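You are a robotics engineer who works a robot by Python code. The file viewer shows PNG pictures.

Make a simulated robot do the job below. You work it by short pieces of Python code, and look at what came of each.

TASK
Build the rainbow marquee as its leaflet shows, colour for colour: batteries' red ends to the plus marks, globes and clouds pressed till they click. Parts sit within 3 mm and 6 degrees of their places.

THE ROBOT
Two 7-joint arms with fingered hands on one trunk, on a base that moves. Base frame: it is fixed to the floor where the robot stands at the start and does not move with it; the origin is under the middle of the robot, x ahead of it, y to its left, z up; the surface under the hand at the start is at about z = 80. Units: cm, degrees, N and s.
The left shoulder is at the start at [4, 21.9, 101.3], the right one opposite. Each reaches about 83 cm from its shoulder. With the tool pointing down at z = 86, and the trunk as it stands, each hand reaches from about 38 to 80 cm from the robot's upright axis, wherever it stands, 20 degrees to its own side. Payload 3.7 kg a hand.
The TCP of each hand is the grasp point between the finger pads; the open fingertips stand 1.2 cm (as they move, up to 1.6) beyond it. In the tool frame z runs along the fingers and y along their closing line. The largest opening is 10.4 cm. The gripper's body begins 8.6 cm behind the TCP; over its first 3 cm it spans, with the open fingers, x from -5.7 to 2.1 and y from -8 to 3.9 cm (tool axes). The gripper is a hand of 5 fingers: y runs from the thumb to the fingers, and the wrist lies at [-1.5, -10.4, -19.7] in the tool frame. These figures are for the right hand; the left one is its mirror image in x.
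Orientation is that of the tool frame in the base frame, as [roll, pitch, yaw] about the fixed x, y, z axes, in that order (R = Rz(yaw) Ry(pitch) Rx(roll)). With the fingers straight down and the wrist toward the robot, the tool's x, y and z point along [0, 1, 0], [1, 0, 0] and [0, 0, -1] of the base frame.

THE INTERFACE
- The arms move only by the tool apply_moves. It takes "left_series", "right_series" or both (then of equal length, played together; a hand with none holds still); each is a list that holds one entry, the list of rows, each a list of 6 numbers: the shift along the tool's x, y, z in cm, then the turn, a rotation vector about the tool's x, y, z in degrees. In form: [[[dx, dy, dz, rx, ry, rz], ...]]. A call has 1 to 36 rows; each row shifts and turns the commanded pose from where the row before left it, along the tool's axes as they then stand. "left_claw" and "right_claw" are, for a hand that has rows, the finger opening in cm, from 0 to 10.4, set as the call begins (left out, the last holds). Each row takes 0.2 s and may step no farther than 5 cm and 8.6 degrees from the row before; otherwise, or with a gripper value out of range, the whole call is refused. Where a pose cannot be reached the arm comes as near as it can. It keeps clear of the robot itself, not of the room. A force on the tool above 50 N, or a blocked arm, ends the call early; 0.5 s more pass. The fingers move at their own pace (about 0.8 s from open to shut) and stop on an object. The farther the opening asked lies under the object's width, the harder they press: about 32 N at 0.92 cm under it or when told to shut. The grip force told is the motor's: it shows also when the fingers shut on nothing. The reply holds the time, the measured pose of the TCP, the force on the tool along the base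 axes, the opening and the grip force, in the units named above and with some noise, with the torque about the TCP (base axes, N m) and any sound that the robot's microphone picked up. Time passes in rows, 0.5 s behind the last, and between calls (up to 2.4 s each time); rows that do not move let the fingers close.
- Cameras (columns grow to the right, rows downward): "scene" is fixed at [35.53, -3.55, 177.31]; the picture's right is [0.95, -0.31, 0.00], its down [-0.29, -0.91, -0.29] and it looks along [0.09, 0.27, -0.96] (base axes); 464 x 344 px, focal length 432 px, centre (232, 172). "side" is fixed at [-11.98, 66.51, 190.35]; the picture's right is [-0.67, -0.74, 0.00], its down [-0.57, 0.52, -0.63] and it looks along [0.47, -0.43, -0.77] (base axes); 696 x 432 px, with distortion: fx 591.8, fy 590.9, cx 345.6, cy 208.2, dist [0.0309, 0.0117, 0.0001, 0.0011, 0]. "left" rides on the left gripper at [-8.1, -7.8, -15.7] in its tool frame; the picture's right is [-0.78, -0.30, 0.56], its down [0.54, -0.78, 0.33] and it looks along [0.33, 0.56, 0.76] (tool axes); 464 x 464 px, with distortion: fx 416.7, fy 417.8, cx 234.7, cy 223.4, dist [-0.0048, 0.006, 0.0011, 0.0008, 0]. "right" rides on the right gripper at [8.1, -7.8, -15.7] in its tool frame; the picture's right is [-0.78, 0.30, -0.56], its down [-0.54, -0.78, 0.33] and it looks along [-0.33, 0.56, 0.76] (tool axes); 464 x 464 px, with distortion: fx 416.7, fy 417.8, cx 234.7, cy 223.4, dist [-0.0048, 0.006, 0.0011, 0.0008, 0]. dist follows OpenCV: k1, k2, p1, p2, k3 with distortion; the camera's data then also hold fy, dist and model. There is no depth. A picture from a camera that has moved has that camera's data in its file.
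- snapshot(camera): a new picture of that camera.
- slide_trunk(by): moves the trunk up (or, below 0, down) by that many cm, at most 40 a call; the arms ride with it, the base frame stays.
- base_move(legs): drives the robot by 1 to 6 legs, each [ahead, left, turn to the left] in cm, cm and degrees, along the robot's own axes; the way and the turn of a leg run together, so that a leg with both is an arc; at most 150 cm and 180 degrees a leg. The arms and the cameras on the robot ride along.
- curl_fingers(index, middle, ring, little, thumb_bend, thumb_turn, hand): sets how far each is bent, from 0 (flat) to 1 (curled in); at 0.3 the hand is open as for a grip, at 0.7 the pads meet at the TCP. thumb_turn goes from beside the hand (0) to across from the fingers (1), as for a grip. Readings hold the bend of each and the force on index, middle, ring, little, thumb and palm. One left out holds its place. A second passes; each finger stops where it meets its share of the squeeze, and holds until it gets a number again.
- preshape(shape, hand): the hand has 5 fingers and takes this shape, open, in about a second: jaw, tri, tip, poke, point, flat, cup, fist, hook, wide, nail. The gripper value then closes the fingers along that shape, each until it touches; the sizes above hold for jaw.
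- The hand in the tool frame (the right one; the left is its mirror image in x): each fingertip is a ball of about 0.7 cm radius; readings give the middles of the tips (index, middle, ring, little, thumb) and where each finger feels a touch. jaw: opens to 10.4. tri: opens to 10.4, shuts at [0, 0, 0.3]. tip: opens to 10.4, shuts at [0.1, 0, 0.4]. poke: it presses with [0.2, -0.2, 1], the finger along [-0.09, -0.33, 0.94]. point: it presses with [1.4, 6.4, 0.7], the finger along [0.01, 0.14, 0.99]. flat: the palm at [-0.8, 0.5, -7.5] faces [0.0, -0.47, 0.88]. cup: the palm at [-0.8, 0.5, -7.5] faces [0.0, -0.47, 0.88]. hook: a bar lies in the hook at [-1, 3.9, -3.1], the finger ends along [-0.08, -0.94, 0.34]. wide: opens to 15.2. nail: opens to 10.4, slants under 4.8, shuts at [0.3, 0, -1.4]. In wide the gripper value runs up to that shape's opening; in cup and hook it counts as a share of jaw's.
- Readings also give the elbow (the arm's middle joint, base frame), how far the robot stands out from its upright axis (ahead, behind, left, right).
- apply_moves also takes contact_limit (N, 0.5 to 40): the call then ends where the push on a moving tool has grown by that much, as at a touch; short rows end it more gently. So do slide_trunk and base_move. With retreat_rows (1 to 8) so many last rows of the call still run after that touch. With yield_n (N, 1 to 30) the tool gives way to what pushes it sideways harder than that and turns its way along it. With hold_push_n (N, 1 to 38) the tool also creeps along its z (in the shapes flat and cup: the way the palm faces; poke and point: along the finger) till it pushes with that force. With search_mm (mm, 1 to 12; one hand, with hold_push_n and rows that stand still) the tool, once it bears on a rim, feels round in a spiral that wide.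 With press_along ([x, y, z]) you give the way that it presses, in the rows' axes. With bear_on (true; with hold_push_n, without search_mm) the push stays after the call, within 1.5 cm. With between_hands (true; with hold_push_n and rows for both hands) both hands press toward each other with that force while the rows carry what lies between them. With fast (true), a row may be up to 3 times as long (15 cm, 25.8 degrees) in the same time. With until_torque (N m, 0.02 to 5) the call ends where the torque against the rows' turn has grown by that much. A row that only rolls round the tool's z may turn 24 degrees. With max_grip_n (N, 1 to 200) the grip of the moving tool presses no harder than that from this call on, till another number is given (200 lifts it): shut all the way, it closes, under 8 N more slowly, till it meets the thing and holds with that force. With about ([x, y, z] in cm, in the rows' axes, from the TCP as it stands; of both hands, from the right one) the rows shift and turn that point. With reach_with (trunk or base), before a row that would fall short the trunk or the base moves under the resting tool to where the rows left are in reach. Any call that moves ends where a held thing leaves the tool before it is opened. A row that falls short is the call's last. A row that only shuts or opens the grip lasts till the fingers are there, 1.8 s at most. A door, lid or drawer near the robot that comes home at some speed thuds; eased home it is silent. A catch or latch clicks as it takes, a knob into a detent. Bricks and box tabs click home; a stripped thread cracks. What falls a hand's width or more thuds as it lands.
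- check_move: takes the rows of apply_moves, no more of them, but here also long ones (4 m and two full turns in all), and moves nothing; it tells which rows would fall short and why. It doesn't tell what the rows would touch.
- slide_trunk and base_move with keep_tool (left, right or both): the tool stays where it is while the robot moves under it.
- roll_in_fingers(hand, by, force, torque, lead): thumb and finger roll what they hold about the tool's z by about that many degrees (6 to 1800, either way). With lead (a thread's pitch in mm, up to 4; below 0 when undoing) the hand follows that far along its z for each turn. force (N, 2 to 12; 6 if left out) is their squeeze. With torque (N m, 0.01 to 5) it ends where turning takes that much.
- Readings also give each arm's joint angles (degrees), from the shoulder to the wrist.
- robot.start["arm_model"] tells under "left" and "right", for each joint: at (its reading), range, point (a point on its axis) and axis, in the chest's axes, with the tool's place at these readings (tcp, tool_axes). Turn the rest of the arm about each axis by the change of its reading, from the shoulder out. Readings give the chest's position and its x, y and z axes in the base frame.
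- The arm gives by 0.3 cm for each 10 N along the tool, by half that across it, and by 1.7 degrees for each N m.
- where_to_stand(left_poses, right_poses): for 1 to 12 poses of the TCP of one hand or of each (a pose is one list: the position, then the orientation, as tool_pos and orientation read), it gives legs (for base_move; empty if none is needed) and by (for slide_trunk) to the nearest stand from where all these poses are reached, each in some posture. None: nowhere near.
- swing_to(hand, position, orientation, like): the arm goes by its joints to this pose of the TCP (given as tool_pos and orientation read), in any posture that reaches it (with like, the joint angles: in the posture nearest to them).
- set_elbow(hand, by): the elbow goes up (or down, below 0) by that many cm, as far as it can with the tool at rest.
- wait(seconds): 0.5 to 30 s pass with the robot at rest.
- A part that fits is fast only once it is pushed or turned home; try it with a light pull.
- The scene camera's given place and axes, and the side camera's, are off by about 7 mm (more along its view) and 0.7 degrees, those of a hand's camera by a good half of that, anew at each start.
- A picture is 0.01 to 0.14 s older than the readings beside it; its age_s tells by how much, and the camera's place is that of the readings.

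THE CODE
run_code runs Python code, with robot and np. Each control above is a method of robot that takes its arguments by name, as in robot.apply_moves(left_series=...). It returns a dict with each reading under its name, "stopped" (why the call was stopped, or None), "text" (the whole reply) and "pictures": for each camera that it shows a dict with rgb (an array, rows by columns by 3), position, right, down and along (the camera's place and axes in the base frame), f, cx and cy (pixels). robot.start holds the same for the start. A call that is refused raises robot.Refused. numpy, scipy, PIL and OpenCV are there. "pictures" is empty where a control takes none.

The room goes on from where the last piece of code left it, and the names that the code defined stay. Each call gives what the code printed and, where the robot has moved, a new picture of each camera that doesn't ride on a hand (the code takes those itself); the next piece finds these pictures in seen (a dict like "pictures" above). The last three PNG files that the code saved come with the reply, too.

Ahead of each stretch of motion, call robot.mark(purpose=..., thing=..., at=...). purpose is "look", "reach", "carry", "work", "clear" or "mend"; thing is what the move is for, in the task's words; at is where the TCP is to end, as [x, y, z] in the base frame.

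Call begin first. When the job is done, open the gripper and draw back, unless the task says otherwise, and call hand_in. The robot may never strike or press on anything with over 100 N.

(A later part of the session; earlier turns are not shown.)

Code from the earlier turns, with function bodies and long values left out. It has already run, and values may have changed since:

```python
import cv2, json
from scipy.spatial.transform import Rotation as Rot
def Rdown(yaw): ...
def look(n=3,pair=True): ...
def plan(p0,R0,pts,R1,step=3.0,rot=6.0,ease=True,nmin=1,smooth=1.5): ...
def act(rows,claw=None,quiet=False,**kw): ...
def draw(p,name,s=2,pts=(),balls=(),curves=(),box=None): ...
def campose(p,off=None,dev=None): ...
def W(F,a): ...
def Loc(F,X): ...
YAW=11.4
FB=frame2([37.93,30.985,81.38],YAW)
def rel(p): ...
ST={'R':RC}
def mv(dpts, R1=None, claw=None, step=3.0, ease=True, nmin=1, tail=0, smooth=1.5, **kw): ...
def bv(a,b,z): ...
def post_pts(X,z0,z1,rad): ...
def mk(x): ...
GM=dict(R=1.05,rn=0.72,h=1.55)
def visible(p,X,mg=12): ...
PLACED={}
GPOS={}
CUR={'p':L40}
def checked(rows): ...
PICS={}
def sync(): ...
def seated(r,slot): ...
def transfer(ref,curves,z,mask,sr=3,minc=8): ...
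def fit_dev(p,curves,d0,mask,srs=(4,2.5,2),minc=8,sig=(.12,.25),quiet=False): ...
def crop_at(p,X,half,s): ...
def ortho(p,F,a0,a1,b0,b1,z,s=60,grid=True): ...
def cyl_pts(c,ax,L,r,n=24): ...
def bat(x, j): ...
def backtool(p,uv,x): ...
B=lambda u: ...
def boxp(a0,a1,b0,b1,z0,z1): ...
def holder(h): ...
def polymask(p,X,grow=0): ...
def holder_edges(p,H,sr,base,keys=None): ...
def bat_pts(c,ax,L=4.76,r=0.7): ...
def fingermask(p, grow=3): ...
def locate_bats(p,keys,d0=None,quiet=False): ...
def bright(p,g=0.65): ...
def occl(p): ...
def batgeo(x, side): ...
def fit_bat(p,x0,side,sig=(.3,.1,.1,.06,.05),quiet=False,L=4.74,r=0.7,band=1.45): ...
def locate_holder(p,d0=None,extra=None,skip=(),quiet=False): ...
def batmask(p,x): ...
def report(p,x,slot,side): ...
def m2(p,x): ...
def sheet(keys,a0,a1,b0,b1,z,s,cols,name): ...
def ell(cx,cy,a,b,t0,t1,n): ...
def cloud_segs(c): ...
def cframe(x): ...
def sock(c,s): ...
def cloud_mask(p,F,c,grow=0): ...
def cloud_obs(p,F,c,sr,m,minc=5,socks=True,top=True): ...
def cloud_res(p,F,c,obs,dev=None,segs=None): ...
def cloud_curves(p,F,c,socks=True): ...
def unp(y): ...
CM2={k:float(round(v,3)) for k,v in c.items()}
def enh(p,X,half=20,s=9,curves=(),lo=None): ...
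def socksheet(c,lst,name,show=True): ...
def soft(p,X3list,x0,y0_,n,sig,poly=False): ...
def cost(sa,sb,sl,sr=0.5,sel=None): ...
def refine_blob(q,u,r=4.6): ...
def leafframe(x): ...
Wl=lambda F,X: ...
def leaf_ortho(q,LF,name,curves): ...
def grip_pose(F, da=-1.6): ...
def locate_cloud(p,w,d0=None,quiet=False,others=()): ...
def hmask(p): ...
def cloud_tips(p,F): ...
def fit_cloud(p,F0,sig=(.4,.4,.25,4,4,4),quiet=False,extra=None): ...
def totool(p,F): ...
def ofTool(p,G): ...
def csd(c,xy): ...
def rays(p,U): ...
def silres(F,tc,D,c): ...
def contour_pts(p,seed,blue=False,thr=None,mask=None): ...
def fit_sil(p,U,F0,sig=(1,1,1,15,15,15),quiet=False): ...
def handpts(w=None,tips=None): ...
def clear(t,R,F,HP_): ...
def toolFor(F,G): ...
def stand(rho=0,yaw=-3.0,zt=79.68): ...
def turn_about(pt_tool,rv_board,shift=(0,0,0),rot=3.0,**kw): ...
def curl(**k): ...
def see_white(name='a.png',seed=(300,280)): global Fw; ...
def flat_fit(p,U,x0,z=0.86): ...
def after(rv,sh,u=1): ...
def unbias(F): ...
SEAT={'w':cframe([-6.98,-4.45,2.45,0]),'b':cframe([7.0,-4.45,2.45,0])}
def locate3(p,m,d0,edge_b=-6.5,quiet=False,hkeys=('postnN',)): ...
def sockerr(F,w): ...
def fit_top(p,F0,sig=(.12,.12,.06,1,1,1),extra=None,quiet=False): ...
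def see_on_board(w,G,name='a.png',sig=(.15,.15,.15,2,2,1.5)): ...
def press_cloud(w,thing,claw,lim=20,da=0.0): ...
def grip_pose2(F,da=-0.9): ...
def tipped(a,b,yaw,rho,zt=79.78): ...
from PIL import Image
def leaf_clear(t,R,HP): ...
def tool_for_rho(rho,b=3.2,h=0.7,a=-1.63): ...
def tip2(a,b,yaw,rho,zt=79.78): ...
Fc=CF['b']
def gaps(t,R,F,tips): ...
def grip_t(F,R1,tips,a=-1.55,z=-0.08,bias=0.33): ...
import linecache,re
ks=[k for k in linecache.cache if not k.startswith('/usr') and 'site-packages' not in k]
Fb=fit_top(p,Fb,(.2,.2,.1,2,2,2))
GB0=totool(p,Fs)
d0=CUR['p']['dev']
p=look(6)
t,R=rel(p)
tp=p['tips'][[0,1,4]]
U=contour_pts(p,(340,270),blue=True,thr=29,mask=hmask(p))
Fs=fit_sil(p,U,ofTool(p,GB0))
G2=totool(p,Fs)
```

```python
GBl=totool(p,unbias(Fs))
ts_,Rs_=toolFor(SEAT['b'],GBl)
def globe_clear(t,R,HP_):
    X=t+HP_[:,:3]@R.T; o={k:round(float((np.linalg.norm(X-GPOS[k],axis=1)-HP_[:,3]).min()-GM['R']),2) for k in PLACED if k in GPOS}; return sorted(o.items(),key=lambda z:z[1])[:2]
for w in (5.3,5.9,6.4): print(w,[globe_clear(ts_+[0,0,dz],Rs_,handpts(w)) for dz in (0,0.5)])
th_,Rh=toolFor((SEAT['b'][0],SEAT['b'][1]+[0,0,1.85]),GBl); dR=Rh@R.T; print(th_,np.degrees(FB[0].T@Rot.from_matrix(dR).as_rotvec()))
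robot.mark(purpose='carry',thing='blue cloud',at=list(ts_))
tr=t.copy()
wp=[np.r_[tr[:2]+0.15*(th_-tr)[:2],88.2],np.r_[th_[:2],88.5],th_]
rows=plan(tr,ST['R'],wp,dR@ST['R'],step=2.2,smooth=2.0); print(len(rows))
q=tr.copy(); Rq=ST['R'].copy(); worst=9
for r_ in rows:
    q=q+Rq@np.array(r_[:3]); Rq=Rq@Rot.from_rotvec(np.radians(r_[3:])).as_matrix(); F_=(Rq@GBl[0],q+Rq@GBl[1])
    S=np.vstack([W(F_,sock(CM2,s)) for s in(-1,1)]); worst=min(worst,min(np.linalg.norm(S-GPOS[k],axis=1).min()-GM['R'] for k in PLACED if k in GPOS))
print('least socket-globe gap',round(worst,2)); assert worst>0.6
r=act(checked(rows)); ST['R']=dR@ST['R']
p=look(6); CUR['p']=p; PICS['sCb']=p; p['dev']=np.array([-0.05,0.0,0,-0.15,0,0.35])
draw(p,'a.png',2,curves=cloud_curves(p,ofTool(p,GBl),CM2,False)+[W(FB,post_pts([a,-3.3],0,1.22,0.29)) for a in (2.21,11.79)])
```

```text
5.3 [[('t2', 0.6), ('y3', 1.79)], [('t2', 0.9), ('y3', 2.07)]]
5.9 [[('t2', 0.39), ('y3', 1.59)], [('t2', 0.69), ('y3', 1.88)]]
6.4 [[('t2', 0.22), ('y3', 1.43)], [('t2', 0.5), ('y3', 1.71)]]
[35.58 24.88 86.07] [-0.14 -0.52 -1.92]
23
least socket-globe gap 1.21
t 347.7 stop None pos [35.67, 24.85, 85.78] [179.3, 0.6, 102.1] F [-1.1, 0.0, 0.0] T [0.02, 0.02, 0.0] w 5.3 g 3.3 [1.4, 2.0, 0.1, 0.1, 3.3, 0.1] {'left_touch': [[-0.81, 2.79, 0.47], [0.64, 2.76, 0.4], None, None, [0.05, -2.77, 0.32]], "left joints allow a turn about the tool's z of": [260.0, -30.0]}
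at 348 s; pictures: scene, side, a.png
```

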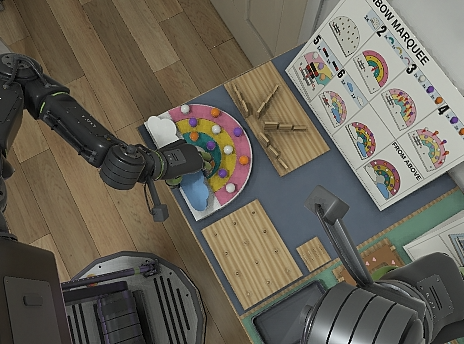

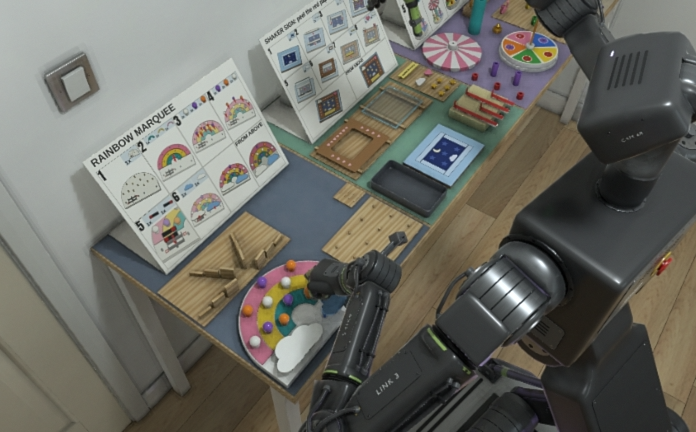

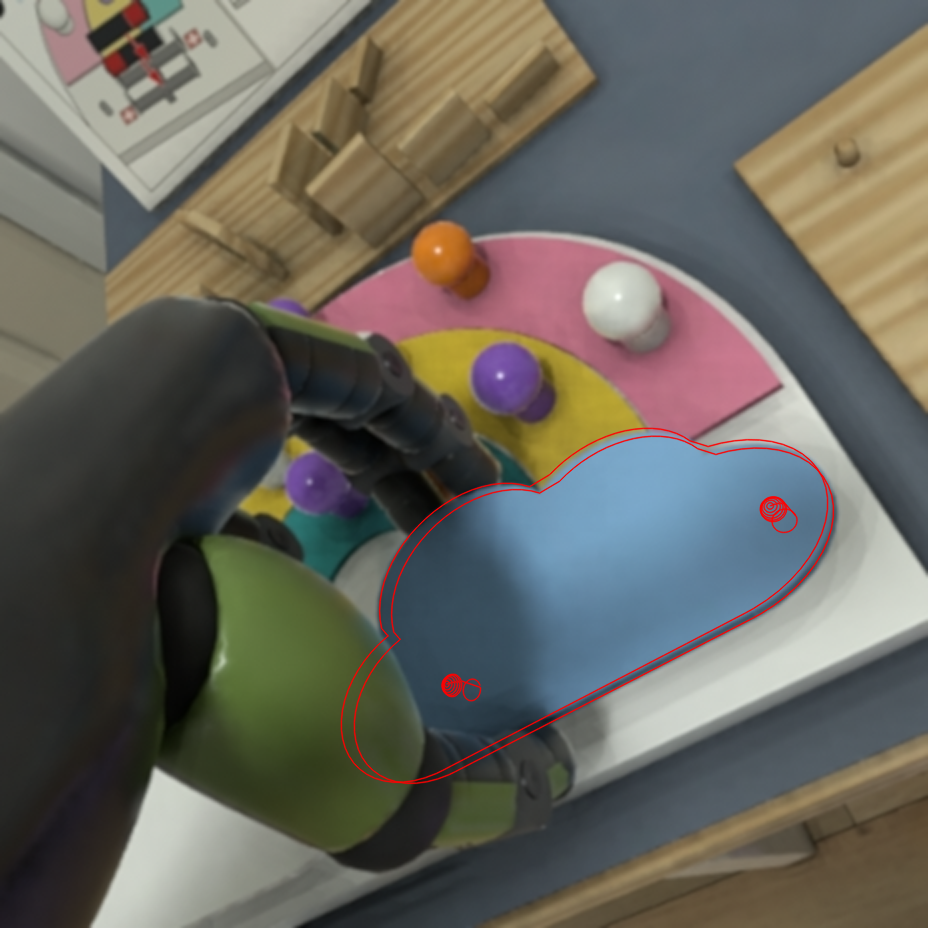

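```python
m=hmask(p)|cloud_mask(p,ofTool(p,GBl),CM2,6)
for d0 in (np.array([-0.05,0.0,0,-0.15,0,0.35]),np.zeros(6)):
    locate3(p,m,d0,-6.61,hkeys=())
    U=contour_pts(p,(330,280),blue=True,thr=29,mask=hmask(p))
    F1=fit_sil(p,U,ofTool(p,GBl)); sockerr(unbias(F1),'b')
    F2=fit_top(p,unbias(F1),(.15,.15,.15,2,2,1.5)); F2=fit_top(p,F2,(.15,.15,.15,2,2,1.5)); sockerr(F2,'b')
t,R=rel(p); print(gaps(t,R,unbias(F1),p['tips'][[0,1,4]]))
NE=W(FB,np.c_[np.linspace(-13,15,80),np.full(80,-6.61),np.zeros(80)])
draw(bright(p,0.8),'a.png',3,box=(130,90,464,440),curves=cloud_curves(p,F1,CM2,False)+[NE],balls=[(GPOS[k],GM['R']) for k in PLACED if k in GPOS and visible(p,GPOS[k],14)])
im2=np.clip(p['rgbf']*1.5,0,255).astype(np.uint8)[190:410,160:440]; im2=cv2.resize(im2,None,fx=3,fy=3,interpolation=cv2.INTER_CUBIC)
for u in U: cv2.circle(im2,(int((u[0]-160+.5)*3),int((u[1]-190+.5)*3)),1,(255,255,0),-1)
Image.fromarray(im2).save('b.png')
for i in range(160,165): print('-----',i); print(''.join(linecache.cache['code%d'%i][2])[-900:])
```

```text
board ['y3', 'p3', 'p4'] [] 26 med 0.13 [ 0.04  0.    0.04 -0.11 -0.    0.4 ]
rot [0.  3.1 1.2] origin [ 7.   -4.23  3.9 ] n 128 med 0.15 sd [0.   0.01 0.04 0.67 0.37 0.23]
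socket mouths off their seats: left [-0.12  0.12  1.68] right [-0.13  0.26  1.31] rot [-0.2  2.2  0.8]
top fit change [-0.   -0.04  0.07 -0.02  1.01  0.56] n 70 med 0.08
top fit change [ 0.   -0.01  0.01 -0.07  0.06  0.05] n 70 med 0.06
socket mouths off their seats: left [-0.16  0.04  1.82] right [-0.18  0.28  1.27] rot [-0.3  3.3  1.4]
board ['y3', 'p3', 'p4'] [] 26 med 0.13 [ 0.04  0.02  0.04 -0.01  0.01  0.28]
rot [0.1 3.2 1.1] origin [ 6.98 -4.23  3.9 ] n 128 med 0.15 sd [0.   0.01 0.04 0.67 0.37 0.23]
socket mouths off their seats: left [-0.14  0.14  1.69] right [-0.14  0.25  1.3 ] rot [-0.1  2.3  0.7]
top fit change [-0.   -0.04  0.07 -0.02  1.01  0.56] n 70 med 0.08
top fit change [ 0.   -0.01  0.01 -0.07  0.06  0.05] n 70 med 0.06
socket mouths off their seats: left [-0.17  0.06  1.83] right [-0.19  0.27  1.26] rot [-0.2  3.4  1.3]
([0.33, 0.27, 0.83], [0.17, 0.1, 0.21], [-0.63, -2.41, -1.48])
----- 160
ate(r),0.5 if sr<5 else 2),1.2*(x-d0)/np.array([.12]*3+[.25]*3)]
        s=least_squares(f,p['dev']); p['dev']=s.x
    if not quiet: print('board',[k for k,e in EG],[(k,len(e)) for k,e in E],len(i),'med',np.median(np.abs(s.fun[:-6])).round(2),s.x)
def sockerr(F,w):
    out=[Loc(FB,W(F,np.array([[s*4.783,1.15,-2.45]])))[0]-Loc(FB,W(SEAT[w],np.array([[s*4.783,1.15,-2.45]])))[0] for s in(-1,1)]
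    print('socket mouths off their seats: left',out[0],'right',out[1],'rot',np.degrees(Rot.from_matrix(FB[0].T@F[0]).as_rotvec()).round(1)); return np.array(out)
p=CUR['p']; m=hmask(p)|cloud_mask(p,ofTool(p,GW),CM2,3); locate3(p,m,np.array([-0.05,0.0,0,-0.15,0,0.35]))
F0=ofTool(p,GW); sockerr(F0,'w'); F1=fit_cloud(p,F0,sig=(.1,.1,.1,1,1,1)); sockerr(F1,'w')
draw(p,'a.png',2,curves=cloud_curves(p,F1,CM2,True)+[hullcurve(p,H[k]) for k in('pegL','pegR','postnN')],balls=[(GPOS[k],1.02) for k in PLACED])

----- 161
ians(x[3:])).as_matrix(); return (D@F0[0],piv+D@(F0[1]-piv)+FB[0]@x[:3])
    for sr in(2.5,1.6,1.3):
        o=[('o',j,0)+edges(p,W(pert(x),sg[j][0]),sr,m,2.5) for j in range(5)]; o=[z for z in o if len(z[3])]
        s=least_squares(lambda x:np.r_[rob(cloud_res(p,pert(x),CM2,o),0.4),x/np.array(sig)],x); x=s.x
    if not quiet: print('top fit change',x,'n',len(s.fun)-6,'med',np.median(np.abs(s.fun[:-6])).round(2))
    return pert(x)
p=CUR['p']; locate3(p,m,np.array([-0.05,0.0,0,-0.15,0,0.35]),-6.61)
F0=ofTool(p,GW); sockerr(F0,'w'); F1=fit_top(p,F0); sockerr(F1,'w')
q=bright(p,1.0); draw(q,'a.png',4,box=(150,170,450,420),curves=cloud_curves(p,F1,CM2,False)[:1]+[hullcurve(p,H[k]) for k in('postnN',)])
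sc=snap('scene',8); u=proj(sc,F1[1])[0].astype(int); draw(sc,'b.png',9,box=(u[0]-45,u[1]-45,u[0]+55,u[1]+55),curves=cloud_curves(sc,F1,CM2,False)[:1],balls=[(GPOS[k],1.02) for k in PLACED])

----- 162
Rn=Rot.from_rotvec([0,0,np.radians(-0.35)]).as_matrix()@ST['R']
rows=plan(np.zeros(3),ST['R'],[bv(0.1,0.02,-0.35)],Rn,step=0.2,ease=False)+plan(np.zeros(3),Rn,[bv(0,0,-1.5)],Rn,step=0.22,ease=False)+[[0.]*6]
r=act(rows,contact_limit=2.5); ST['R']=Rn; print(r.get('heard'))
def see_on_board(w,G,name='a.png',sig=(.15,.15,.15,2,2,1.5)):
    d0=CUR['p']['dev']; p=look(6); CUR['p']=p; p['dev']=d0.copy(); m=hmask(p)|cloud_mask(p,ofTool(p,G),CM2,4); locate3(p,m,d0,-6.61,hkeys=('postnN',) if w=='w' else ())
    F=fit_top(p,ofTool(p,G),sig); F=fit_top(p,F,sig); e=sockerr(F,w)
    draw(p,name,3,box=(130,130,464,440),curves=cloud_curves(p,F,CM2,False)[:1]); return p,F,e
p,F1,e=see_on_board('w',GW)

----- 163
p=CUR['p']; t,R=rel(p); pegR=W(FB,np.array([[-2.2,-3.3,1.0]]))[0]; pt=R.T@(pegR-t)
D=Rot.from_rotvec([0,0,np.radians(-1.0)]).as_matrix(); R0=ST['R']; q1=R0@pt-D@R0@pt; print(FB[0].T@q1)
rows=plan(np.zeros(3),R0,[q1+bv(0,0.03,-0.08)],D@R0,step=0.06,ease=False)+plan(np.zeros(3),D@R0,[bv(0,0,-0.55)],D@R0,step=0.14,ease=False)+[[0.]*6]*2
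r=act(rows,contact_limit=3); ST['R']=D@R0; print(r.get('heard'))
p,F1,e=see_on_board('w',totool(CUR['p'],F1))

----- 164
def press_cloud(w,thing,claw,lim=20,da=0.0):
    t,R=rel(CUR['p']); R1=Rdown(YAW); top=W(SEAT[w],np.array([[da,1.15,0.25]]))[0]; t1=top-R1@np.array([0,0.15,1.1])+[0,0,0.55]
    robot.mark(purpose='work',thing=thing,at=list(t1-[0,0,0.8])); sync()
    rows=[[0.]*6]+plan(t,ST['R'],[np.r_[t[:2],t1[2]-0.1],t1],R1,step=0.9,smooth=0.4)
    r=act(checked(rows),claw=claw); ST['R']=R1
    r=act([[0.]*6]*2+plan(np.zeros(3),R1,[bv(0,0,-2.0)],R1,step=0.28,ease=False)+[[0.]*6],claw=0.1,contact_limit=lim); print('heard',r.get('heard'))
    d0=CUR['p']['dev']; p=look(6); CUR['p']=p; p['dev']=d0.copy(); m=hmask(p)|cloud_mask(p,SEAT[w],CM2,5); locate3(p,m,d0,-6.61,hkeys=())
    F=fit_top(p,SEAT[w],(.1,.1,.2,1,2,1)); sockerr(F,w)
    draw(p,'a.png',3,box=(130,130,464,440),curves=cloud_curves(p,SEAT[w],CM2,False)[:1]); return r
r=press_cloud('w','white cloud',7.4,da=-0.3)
at 348 s; pictures: a.png, b.png
```

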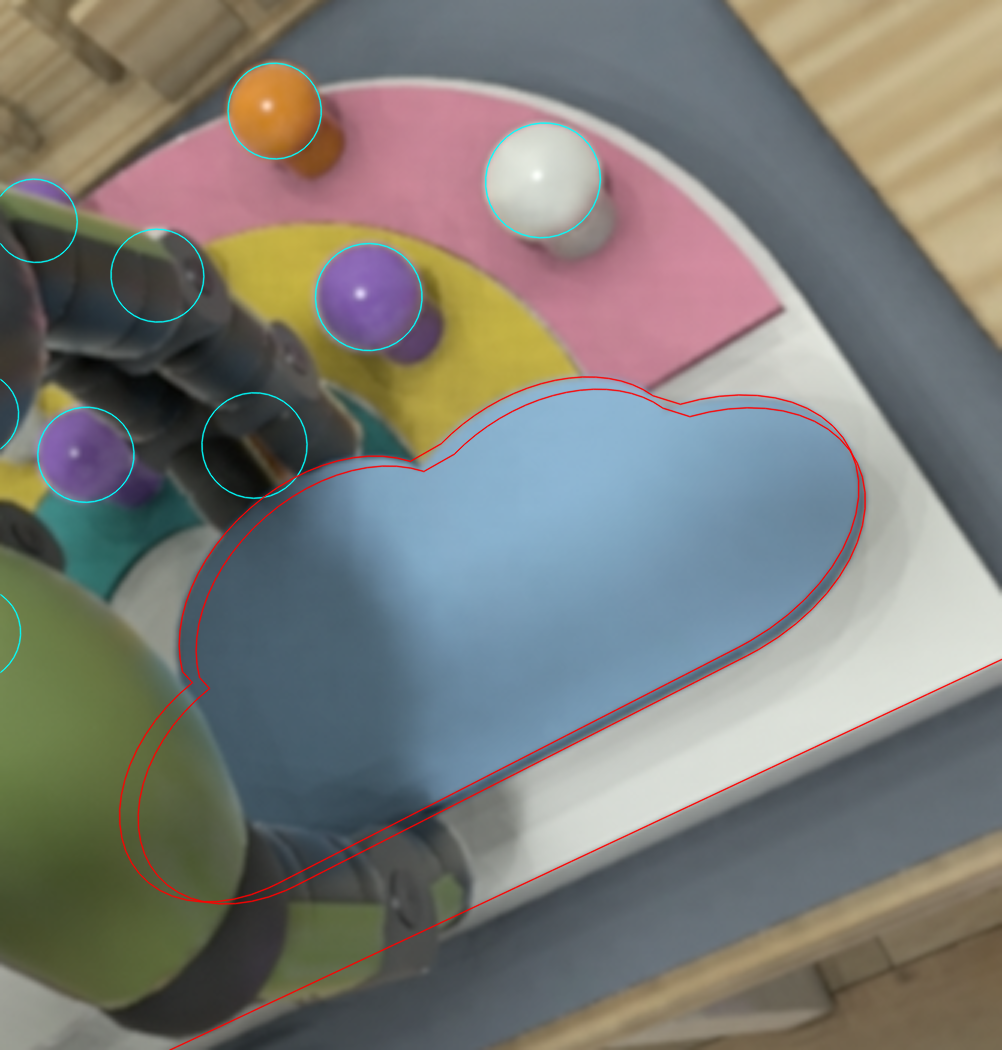

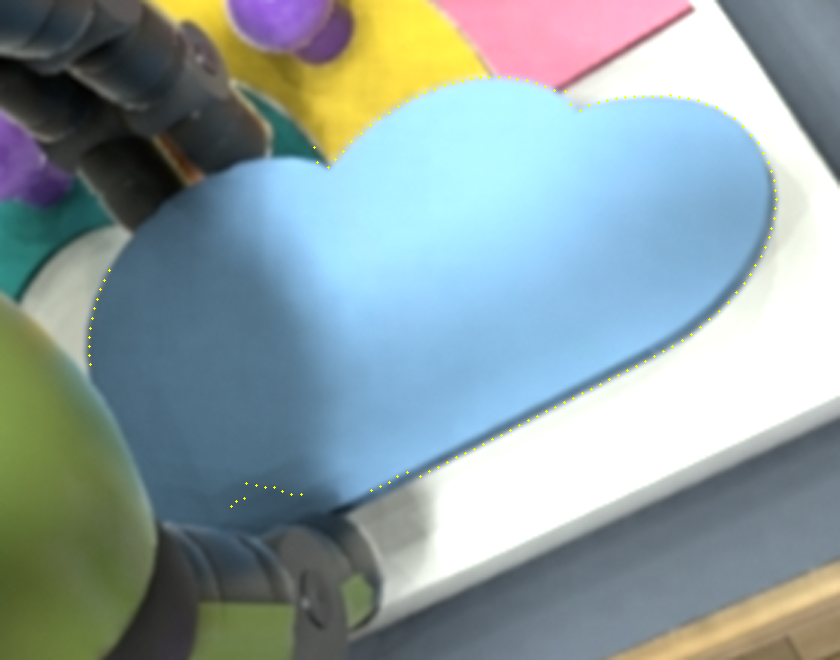

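```python
def avgF(Fa,Fb_):
    Rm=Rot.from_matrix([Fa[0],Fb_[0]]).mean().as_matrix(); return (Rm,(Fa[1]+Fb_[1])/2)
Fa=avgF(unbias(F1),F2); cam=campose(p)[1]; c0=W(Fa,np.array([[0,1.15,0]]))[0]; Fa=(Fa[0],Fa[1]+0.08*(cam-c0)/np.linalg.norm(cam-c0))
e=sockerr(Fa,'b'); GBl=totool(p,Fa); t,R=rel(p)
th_,Rh=toolFor((SEAT['b'][0],SEAT['b'][1]+[0,0,1.5]),GBl); dR=Rh@R.T; print('move',(FB[0].T@(th_-t)).round(2),'turn',np.degrees(FB[0].T@Rot.from_matrix(dR).as_rotvec()).round(2))
r=mv([th_-t],dR@ST['R'],step=0.2,nmin=4,tail=1,contact_limit=2.5)
def meas_b(G,name='a.png'):
    d0=CUR['p']['dev']; p=look(8); CUR['p']=p; p['dev']=d0.copy(); m=hmask(p)|cloud_mask(p,ofTool(p,G),CM2,6); locate3(p,m,d0,-6.61,hkeys=())
    U=contour_pts(p,(330,280),blue=True,thr=29,mask=hmask(p)); F1=fit_sil(p,U,ofTool(p,G)); sockerr(unbias(F1),'b')
    F2=fit_top(p,unbias(F1),(.15,.15,.15,2,2,1.5),quiet=True); F2=fit_top(p,F2,(.15,.15,.15,2,2,1.5),quiet=True); sockerr(F2,'b')
    Fa=avgF(unbias(F1),F2); cam=campose(p)[1]; c0=W(Fa,np.array([[0,1.15,0]]))[0]; Fa=(Fa[0],Fa[1]+0.08*(cam-c0)/np.linalg.norm(cam-c0)); e=sockerr(Fa,'b')
    draw(bright(p,0.8),name,3,box=(130,130,464,440),curves=cloud_curves(p,F2,CM2,False)[:1]); return p,Fa,e
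p,Fa,e=meas_b(GBl); GBl=totool(p,Fa)
```

```text
socket mouths off their seats: left [-0.13  0.07  1.83] right [-0.14  0.23  1.35] rot [-0.2  2.8  1. ]
move [-0.01 -0.13 -0.16] turn [ 0.19 -2.85 -1.  ]
t 349.4 stop None pos [35.49, 24.74, 85.67] [179.3, 3.4, 101.4] F [0.6, -0.2, -1.2] T [-0.01, 0.02, 0.03] w 5.3 g 4.0 [1.3, 2.0, 0.0, 0.0, 3.3, 0.1] {'left_touch': [[-0.85, 2.82, 0.38], [0.65, 2.77, 0.41], None, None, [0.01, -2.8, 0.27]], "left joints allow a turn about the tool's z of": [250.0, -40.0]}
board ['y3', 'p3', 'p4'] [] 24 med 0.14 [-0.02 -0.02  0.15 -0.05  0.01  0.4 ]
rot [0.  0.7 0.6] origin [ 7.12 -4.53  3.81] n 126 med 0.13 sd [0.   0.01 0.04 0.62 0.35 0.23]
socket mouths off their seats: left [ 0.12 -0.12  1.38] right [ 0.12 -0.1   1.42] rot [-0.2 -0.2  0.2]
socket mouths off their seats: left [ 0.07 -0.2   1.52] right [ 0.07 -0.08  1.39] rot [-0.3  0.7  0.7]
socket mouths off their seats: left [ 0.12 -0.19  1.52] right [ 0.12 -0.12  1.47] rot [-0.2  0.3  0.4]
at 349 s; pictures: scene, side, a.png
```

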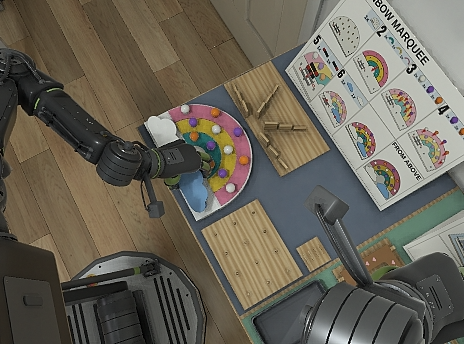

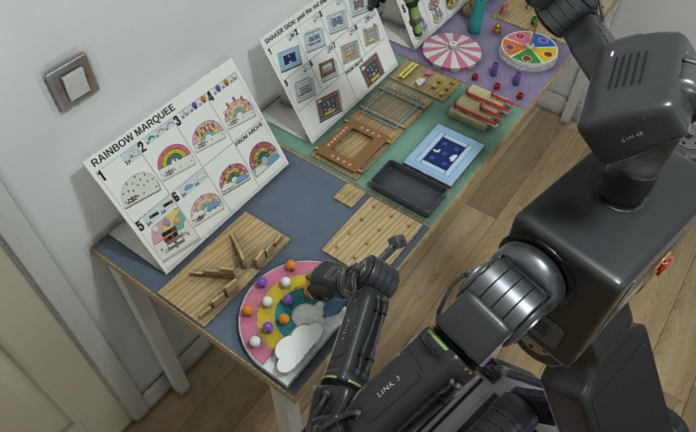

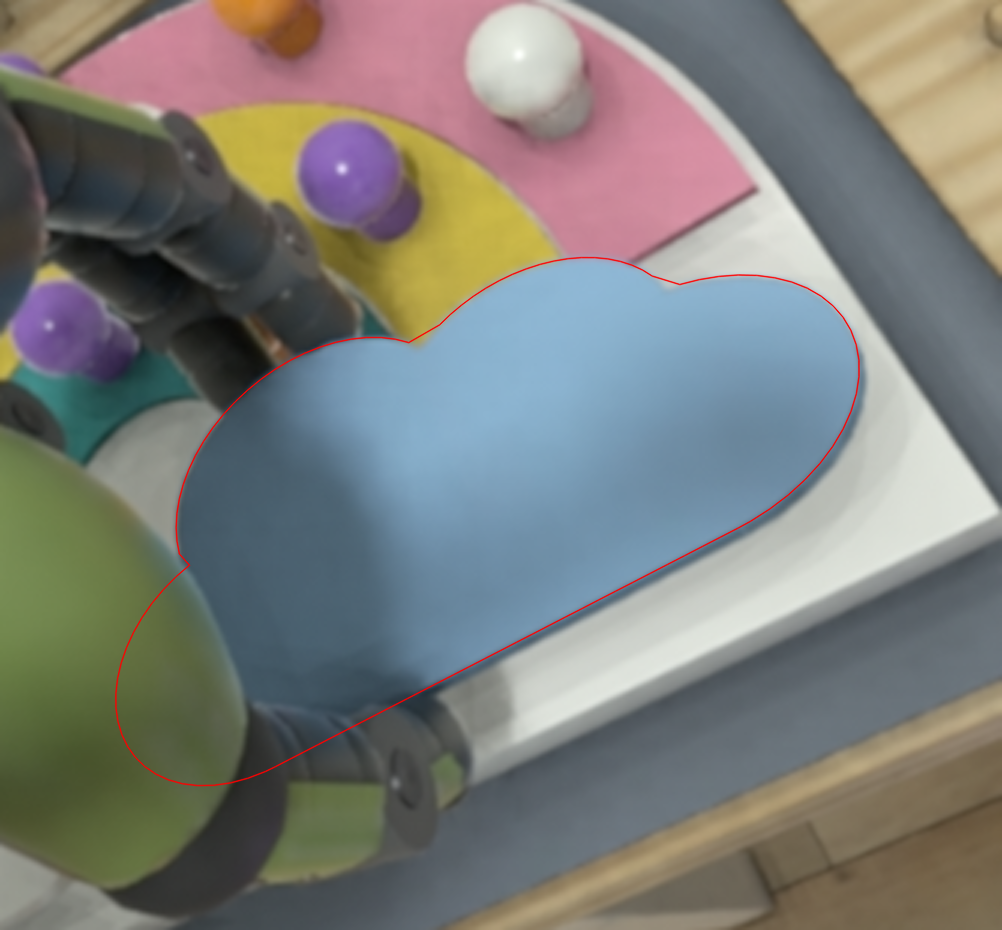

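```python
p,Fa2,e2=meas_b(GBl)
em=(e+e2)/2; print('mean',em.round(2))
d=-em.mean(0); d[2]=-0.13
yaw=np.degrees((em[1,1]-em[0,1])/9.57)
print('move',d.round(2),'yaw',round(-yaw,2))
dR=Rot.from_rotvec([0,0,np.radians(-yaw*0.8)]).as_matrix()
r=mv([bv(d[0]*0.85,d[1]*0.85,d[2])],dR@ST['R'],step=0.2,nmin=2,tail=1,contact_limit=2.5)
p,Fa,e=meas_b(GBl); GBl=totool(p,Fa)
```

```text
board ['y3', 'p3', 'p4'] [] 24 med 0.15 [-0.02 -0.03  0.17 -0.05  0.07  0.46]
rot [-0.3  0.6  0.5] origin [ 7.13 -4.54  3.85] n 128 med 0.14 sd [0.   0.01 0.04 0.6  0.35 0.22]
socket mouths off their seats: left [ 0.14 -0.14  1.41] right [ 0.14 -0.12  1.46] rot [-0.5 -0.3  0.1]
socket mouths off their seats: left [ 0.09 -0.21  1.54] right [ 0.09 -0.09  1.42] rot [-0.4  0.7  0.7]
socket mouths off their seats: left [ 0.14 -0.21  1.54] right [ 0.14 -0.14  1.51] rot [-0.4  0.2  0.4]
mean [[ 0.13 -0.2   1.53]
 [ 0.13 -0.13  1.49]]
move [-0.13  0.17 -0.13] yaw -0.41
t 350.2 stop None pos [35.68, 25.05, 85.58] [179.4, 3.4, 100.9] F [0.6, -0.8, -1.6] T [-0.02, -0.01, 0.02] w 5.3 g 3.1 [1.2, 2.0, 0.0, 0.0, 3.3, 0.0] {'left_touch': [[-0.88, 2.74, 0.39], [0.64, 2.83, 0.38], None, None, [0.01, -2.73, 0.34]], "left joints allow a turn about the tool's z of": [250.0, -40.0]}
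board ['y3', 'p3', 'p4'] [] 25 med 0.17 [ 0.06 -0.01  0.03 -0.01  0.21  0.5 ]
rot [-0.1  0.6  0.1] origin [ 7.03 -4.33  3.8 ] n 127 med 0.16 sd [0.   0.01 0.04 0.64 0.36 0.22]
socket mouths off their seats: left [0.04 0.11 1.37] right [0.04 0.07 1.41] rot [-0.3 -0.3 -0.3]
socket mouths off their seats: left [-0.01  0.02  1.52] right [-0.02  0.08  1.38] rot [-0.5  0.8  0.3]
socket mouths off their seats: left [0.03 0.04 1.51] right [0.03 0.04 1.46] rot [-0.4  0.3  0. ]
at 350 s; pictures: scene, side, a.png
```

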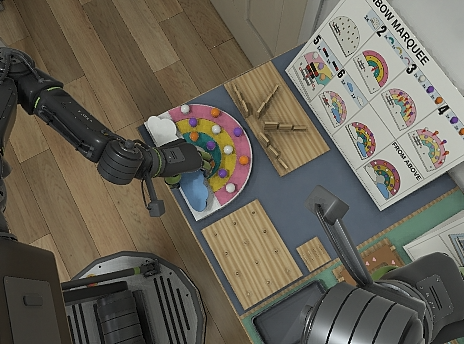

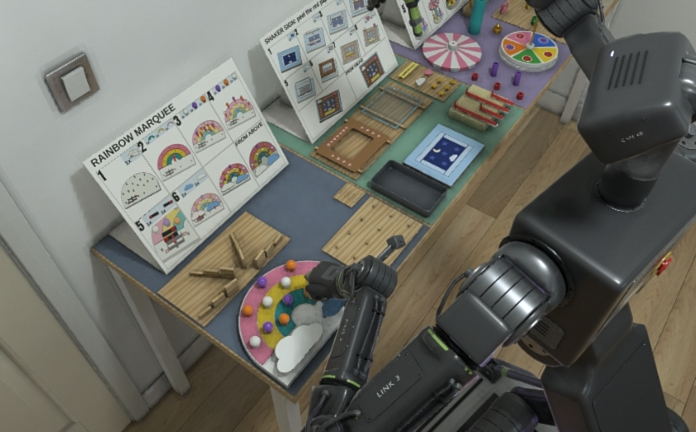

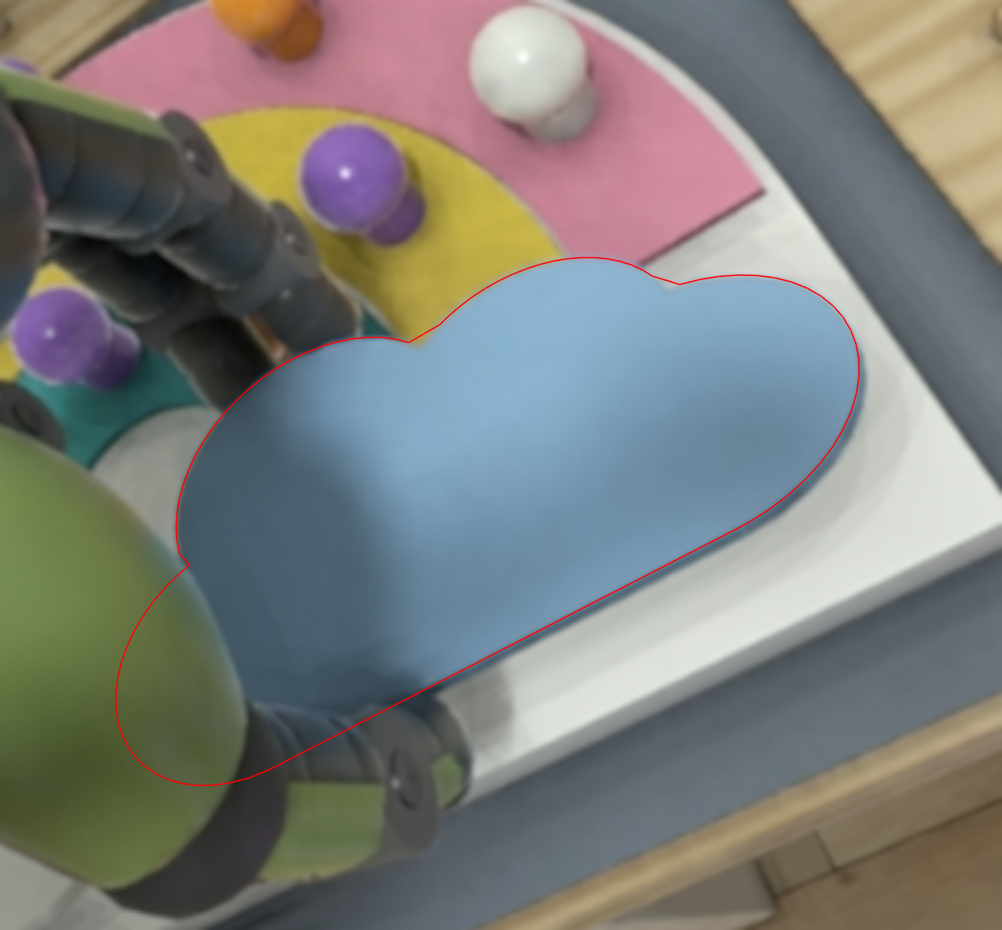

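```python
R0=ST['R']
rows=plan(np.zeros(3),R0,[bv(-0.01,-0.02,-0.6)],R0,step=0.15,ease=False)+plan(np.zeros(3),R0,[bv(0,0,-0.6)],R0,step=0.2,ease=False)+[[0.]*6]*2
r=act(rows,contact_limit=2.2); print(r.get('heard'))
Gold=GBl
p,Fa,e=meas_b(GBl); GBl=totool(p,Fa); print('moved in hand',(GBl[1]-Gold[1]).round(2),np.degrees(Rot.from_matrix(Gold[0].T@GBl[0]).as_rotvec()).round(1))
```

```text
t 352.3 stop stopped in row 8 (left hand): the force on the tool changed by as much as was asked; the commanded pose now lies on the row's line, as far along as the tool got pos [35.6, 24.86, 84.88] [179.4, 3.4, 100.9] F [1.0, 0.3, -0.5] T [0.01, -0.01, -0.01] w 5.33 g 3.0 [1.7, 2.0, 0.1, 0.1, 3.1, 0.0] {'left_touch': [[-0.72, 2.81, 0.39], [0.69, 2.82, 0.43], None, None, [0.02, -2.79, 0.28]], "left joints allow a turn about the tool's z of": [250.0, -40.0], 'stopped in row 8 (left hand)': "the force on the tool changed by as much as was asked; the commanded pose now lies on the row's line, as far along as the tool got"}
None
board ['y3', 'p3', 'p4'] [] 24 med 0.14 [-0.04 -0.04 -0.03 -0.01  0.33  0.51]
rot [-0.7  2.2  0.1] origin [ 7.06 -4.42  2.99] n 126 med 0.13 sd [0.   0.01 0.03 0.59 0.35 0.22]
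socket mouths off their seats: left [ 0.01 -0.    0.68] right [ 0.   -0.05  0.46] rot [-0.9  1.3 -0.3]
socket mouths off their seats: left [-0.03 -0.05  0.77] right [-0.04 -0.01  0.4 ] rot [-0.6  2.2  0.3]
socket mouths off their seats: left [ 0.01 -0.06  0.79] right [ 0.01 -0.07  0.5 ] rot [-0.8  1.8 -0. ]
moved in hand [ 0.03 -0.02 -0.04] [-0.4  1.4 -0. ]
at 352 s; pictures: scene, side, a.png
```

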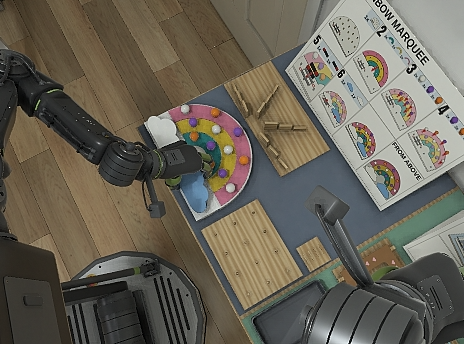

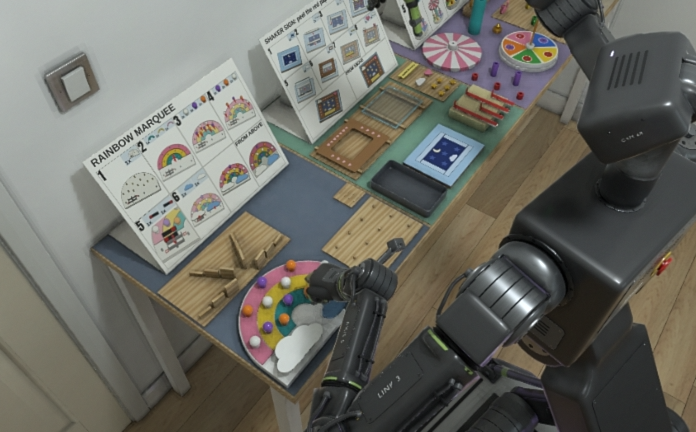

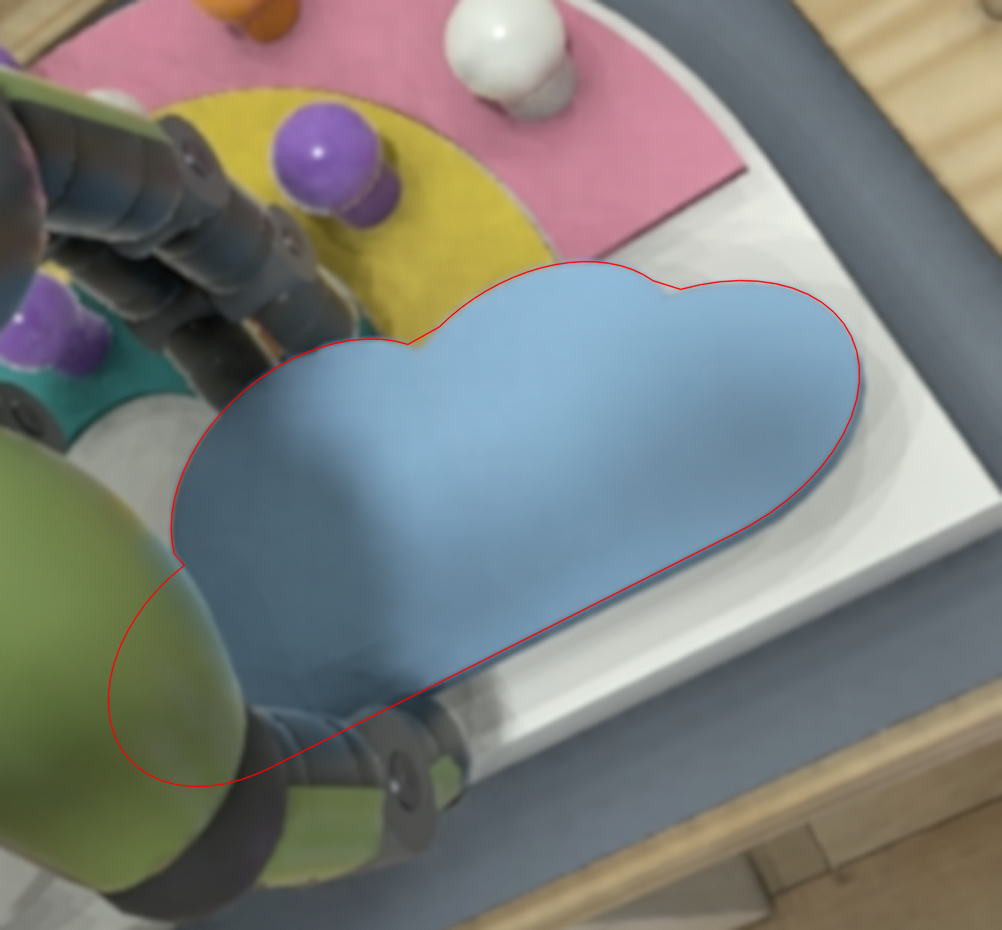

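```python
t,R=rel(p); R1=Rdown(YAW); top=W(SEAT['b'],np.array([[-0.15,1.15,0.0]]))[0]; t1=top-R1@np.array([0,0.15,1.1])+[0,0,1.25]
print((FB[0].T@(t1-t)).round(2),[globe_clear(t+[0,0,dz],R,handpts(6.4)) for dz in (0,0.5,1.0)])
robot.mark(purpose='work',thing='blue cloud',at=list(t1-[0,0,1.25])); sync()
rows=[[0.]*6]+plan(t,ST['R'],[np.r_[t[:2],t1[2]-0.1],t1],R1,step=0.9,smooth=0.4)
r=act(checked(rows),claw=6.5,max_grip_n=12); ST['R']=R1; print(r.get('heard'))
d0=CUR['p']['dev']; p=look(8); CUR['p']=p; p['dev']=d0.copy()
F0=cframe([7.0,-4.45,2.85,0]); m=hmask(p)|cloud_mask(p,F0,CM2,8); locate3(p,m,d0,-6.61,hkeys=())
U=contour_pts(p,(300,290),blue=True,thr=29,mask=hmask(p)); F1=fit_sil(p,U,F0); sockerr(unbias(F1),'b')
F2=fit_top(p,unbias(F1),(.15,.15,.15,2,2,1.5),quiet=True); F2=fit_top(p,F2,(.15,.15,.15,2,2,1.5),quiet=True); sockerr(F2,'b')
t,R=rel(p); print(gaps(t,R,F2,p['tips'][[0,1,4]]),Loc(F2,t).round(2))
draw(bright(p,0.8),'a.png',3,box=(130,130,464,440),curves=cloud_curves(p,F2,CM2,False)[:1])
```

```text
[1.29 0.04 1.33] [[('t2', 0.53), ('y3', 1.74)], [('t2', 0.82), ('y3', 2.02)], [('t2', 1.15), ('y3', 2.31)]]
t 354.3 stop None pos [35.94, 23.53, 86.28] [179.5, 0.1, 101.3] F [-0.5, 0.0, 0.7] T [-0.01, -0.01, 0.01] w 6.61 g 0.0 [0.0, 0.0, 0.1, 0.0, 0.0, 0.1] {"left joints allow a turn about the tool's z of": [260.0, -30.0]}
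None
board ['t2', 'y3', 'p3', 'p4'] [] 21 med 0.16 [-0.05  0.03  0.02  0.05  0.25  0.53]
rot [23.8 -3.1  0.9] origin [ 6.85 -4.12  1.08] n 169 med 0.57 sd [0.01 0.01 0.03 1.02 0.6  0.13]
socket mouths off their seats: left [-0.01  1.2  -1.  ] right [-0.03  1.18 -0.31] rot [23.5 -4.1  0.7]
socket mouths off their seats: left [ 0.01  1.14 -1.12] right [-0.    1.15 -0.6 ] rot [20.3 -3.1  0.6]
([2.1, 1.52, 0.14], [1.56, 1.69, 4.48], [1.04, -0.67, 0.3]) [[0.24 2.01 3.35]]
at 354 s; pictures: scene, side, a.png
```

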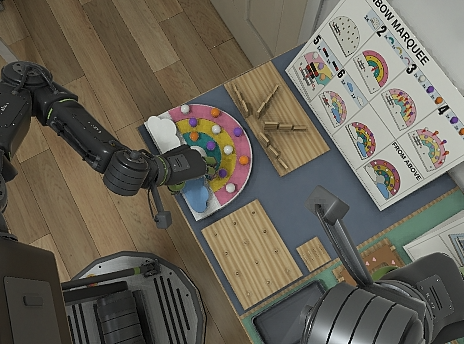

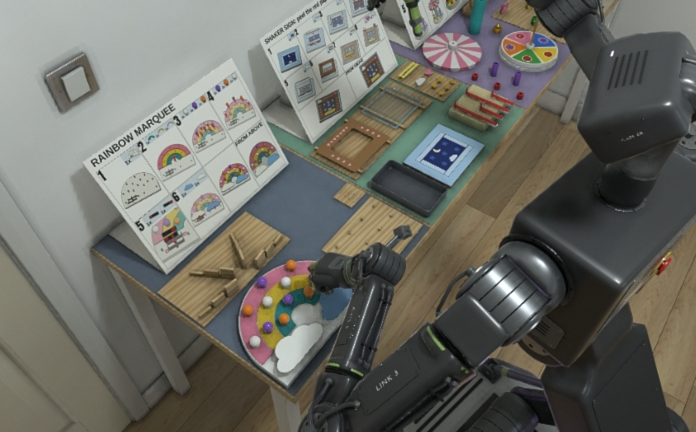

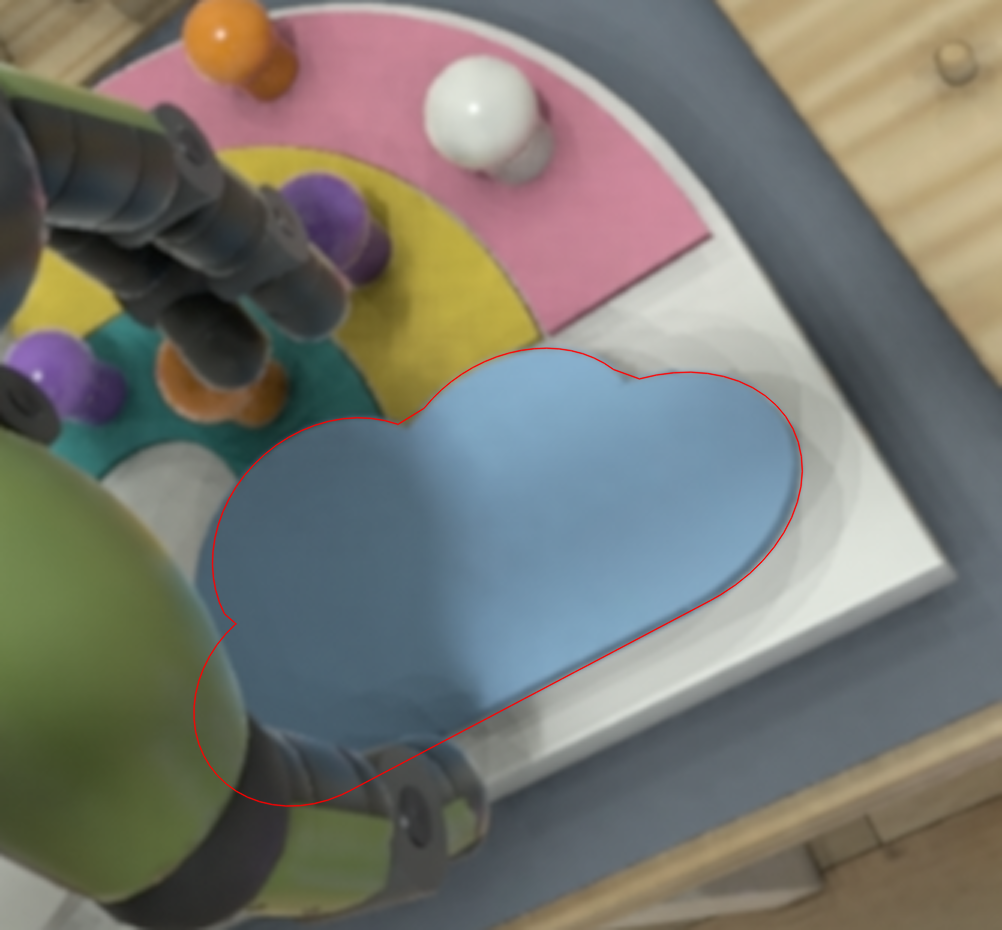

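```python
for z in (2.6,2.85,3.1):
    F2=cframe([7.0,-4.45,z,0])
    for i in range(3): F2=fit_top(p,F2,(.15,.15,.3,2,2,1.5),quiet=(i<2))
    sockerr(F2,'b')
print(gaps(t,R,F2,p['tips'][[0,1,4]]),Loc(F2,t).round(2))
draw(bright(p,0.8),'a.png',3,box=(130,130,464,440),curves=cloud_curves(p,F2,CM2,False)[:1])
```

```text
top fit change [-0.    0.01 -0.02  0.24  0.06  0.05] n 75 med 0.13
socket mouths off their seats: left [0.03 0.02 0.09] right [0.03 0.03 0.08] rot [1.6 0.1 0.1]
top fit change [-0.01  0.01 -0.03  0.31  0.1   0.07] n 76 med 0.08
socket mouths off their seats: left [-0.09  0.04  0.01] right [-0.09  0.07 -0.09] rot [-0.7  0.6  0.2]
top fit change [-0.01  0.04 -0.09  0.44 -0.38 -0.14] n 76 med 0.11
socket mouths off their seats: left [-0.07 -0.01  0.07] right [-0.07  0.   -0.01] rot [-1.4  0.4  0.1]
([1.45, 0.82, 1.32], [2.08, 2.1, 2.01], [0.79, -0.92, 0.04]) [[-0.04  0.98  2.4 ]]
at 354 s; pictures: a.png
```

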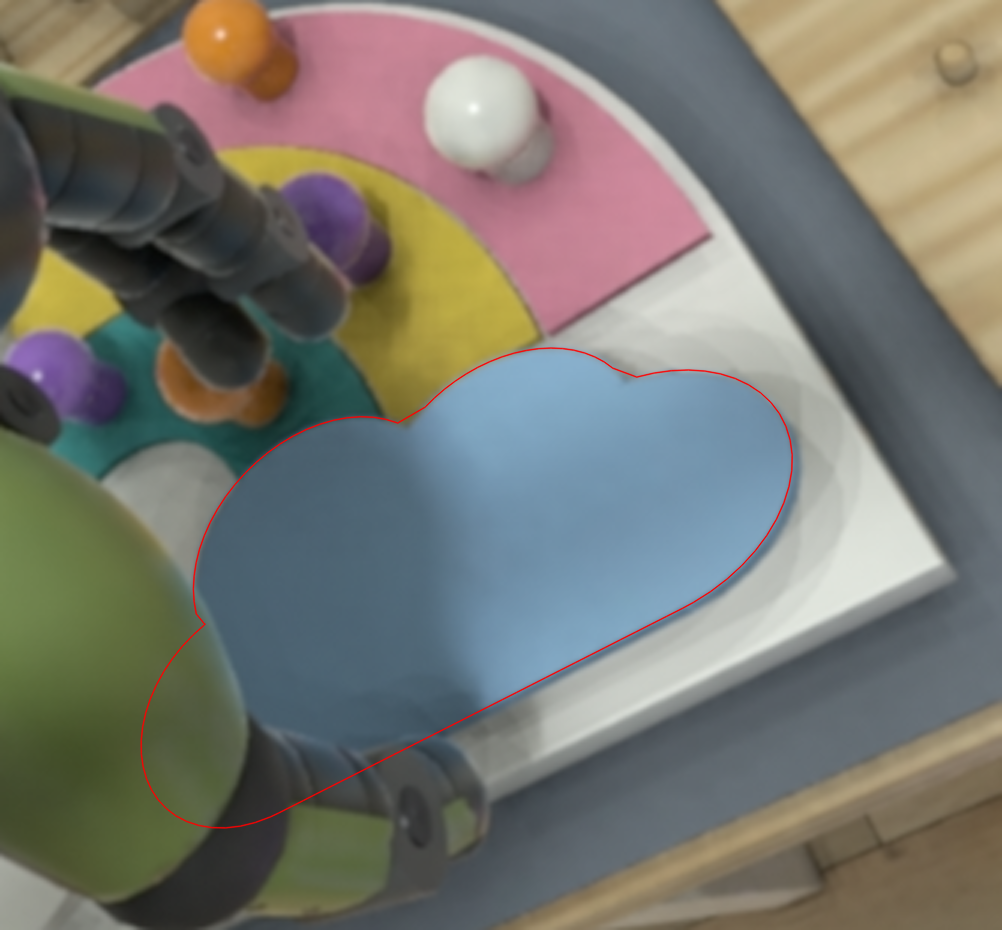

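```python
R1=ST['R']
rows=plan(np.zeros(3),R1,[bv(-0.08,0.0,-0.6)],R1,step=0.2,ease=False)+plan(np.zeros(3),R1,[bv(0,0,-1.9)],R1,step=0.28,ease=False)+[[0.]*6]
r=act(rows,claw=0.1,contact_limit=20); print('heard',r.get('heard'))
d0=CUR['p']['dev']; p=look(8); CUR['p']=p; p['dev']=d0.copy(); m=hmask(p)|cloud_mask(p,SEAT['b'],CM2,5); locate3(p,m,d0,-6.61,hkeys=())
F2=fit_top(p,SEAT['b'],(.1,.1,.2,1,2,1)); F2=fit_top(p,F2,(.1,.1,.2,1,2,1)); sockerr(F2,'b')
draw(bright(p,0.8),'a.png',3,box=(130,130,464,440),curves=cloud_curves(p,SEAT['b'],CM2,False)[:1])
```

```text
t 356.9 stop stopped in row 11 (left hand): the force on the tool changed by as much as was asked; the commanded pose now lies on the row's line, as far along as the tool got pos [36.38, 23.68, 85.29] [178.7, 0.6, 101.7] F [-0.2, 0.6, 2.9] T [-0.06, 0.11, -0.01] w 1.36 g 3.2 [0.0, 0.0, 0.1, 0.0, 2.9, 0.0] {'left_touch': [None, None, None, None, [-0.28, -3.16, 1.28]], "left joints allow a turn about the tool's z of": [260.0, -30.0], 'heard': 'snap', 'stopped in row 11 (left hand)': "the force on the tool changed by as much as was asked; the commanded pose now lies on the row's line, as far along as the tool got"}
heard snap
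board ['y3', 'p3', 'p4'] [] 42 med 0.11 [-0.   -0.08  0.12  0.06  0.21  0.48]
top fit change [ 0.06 -0.06  0.04  0.73 -0.17 -0.39] n 57 med 0.18
top fit change [-0.   -0.    0.02  0.24  0.18  0.04] n 56 med 0.14
socket mouths off their seats: left [ 0.06 -0.    0.07] right [ 0.06 -0.06  0.06] rot [ 1.   0.  -0.4]
at 358 s; pictures: scene, side, a.png
```

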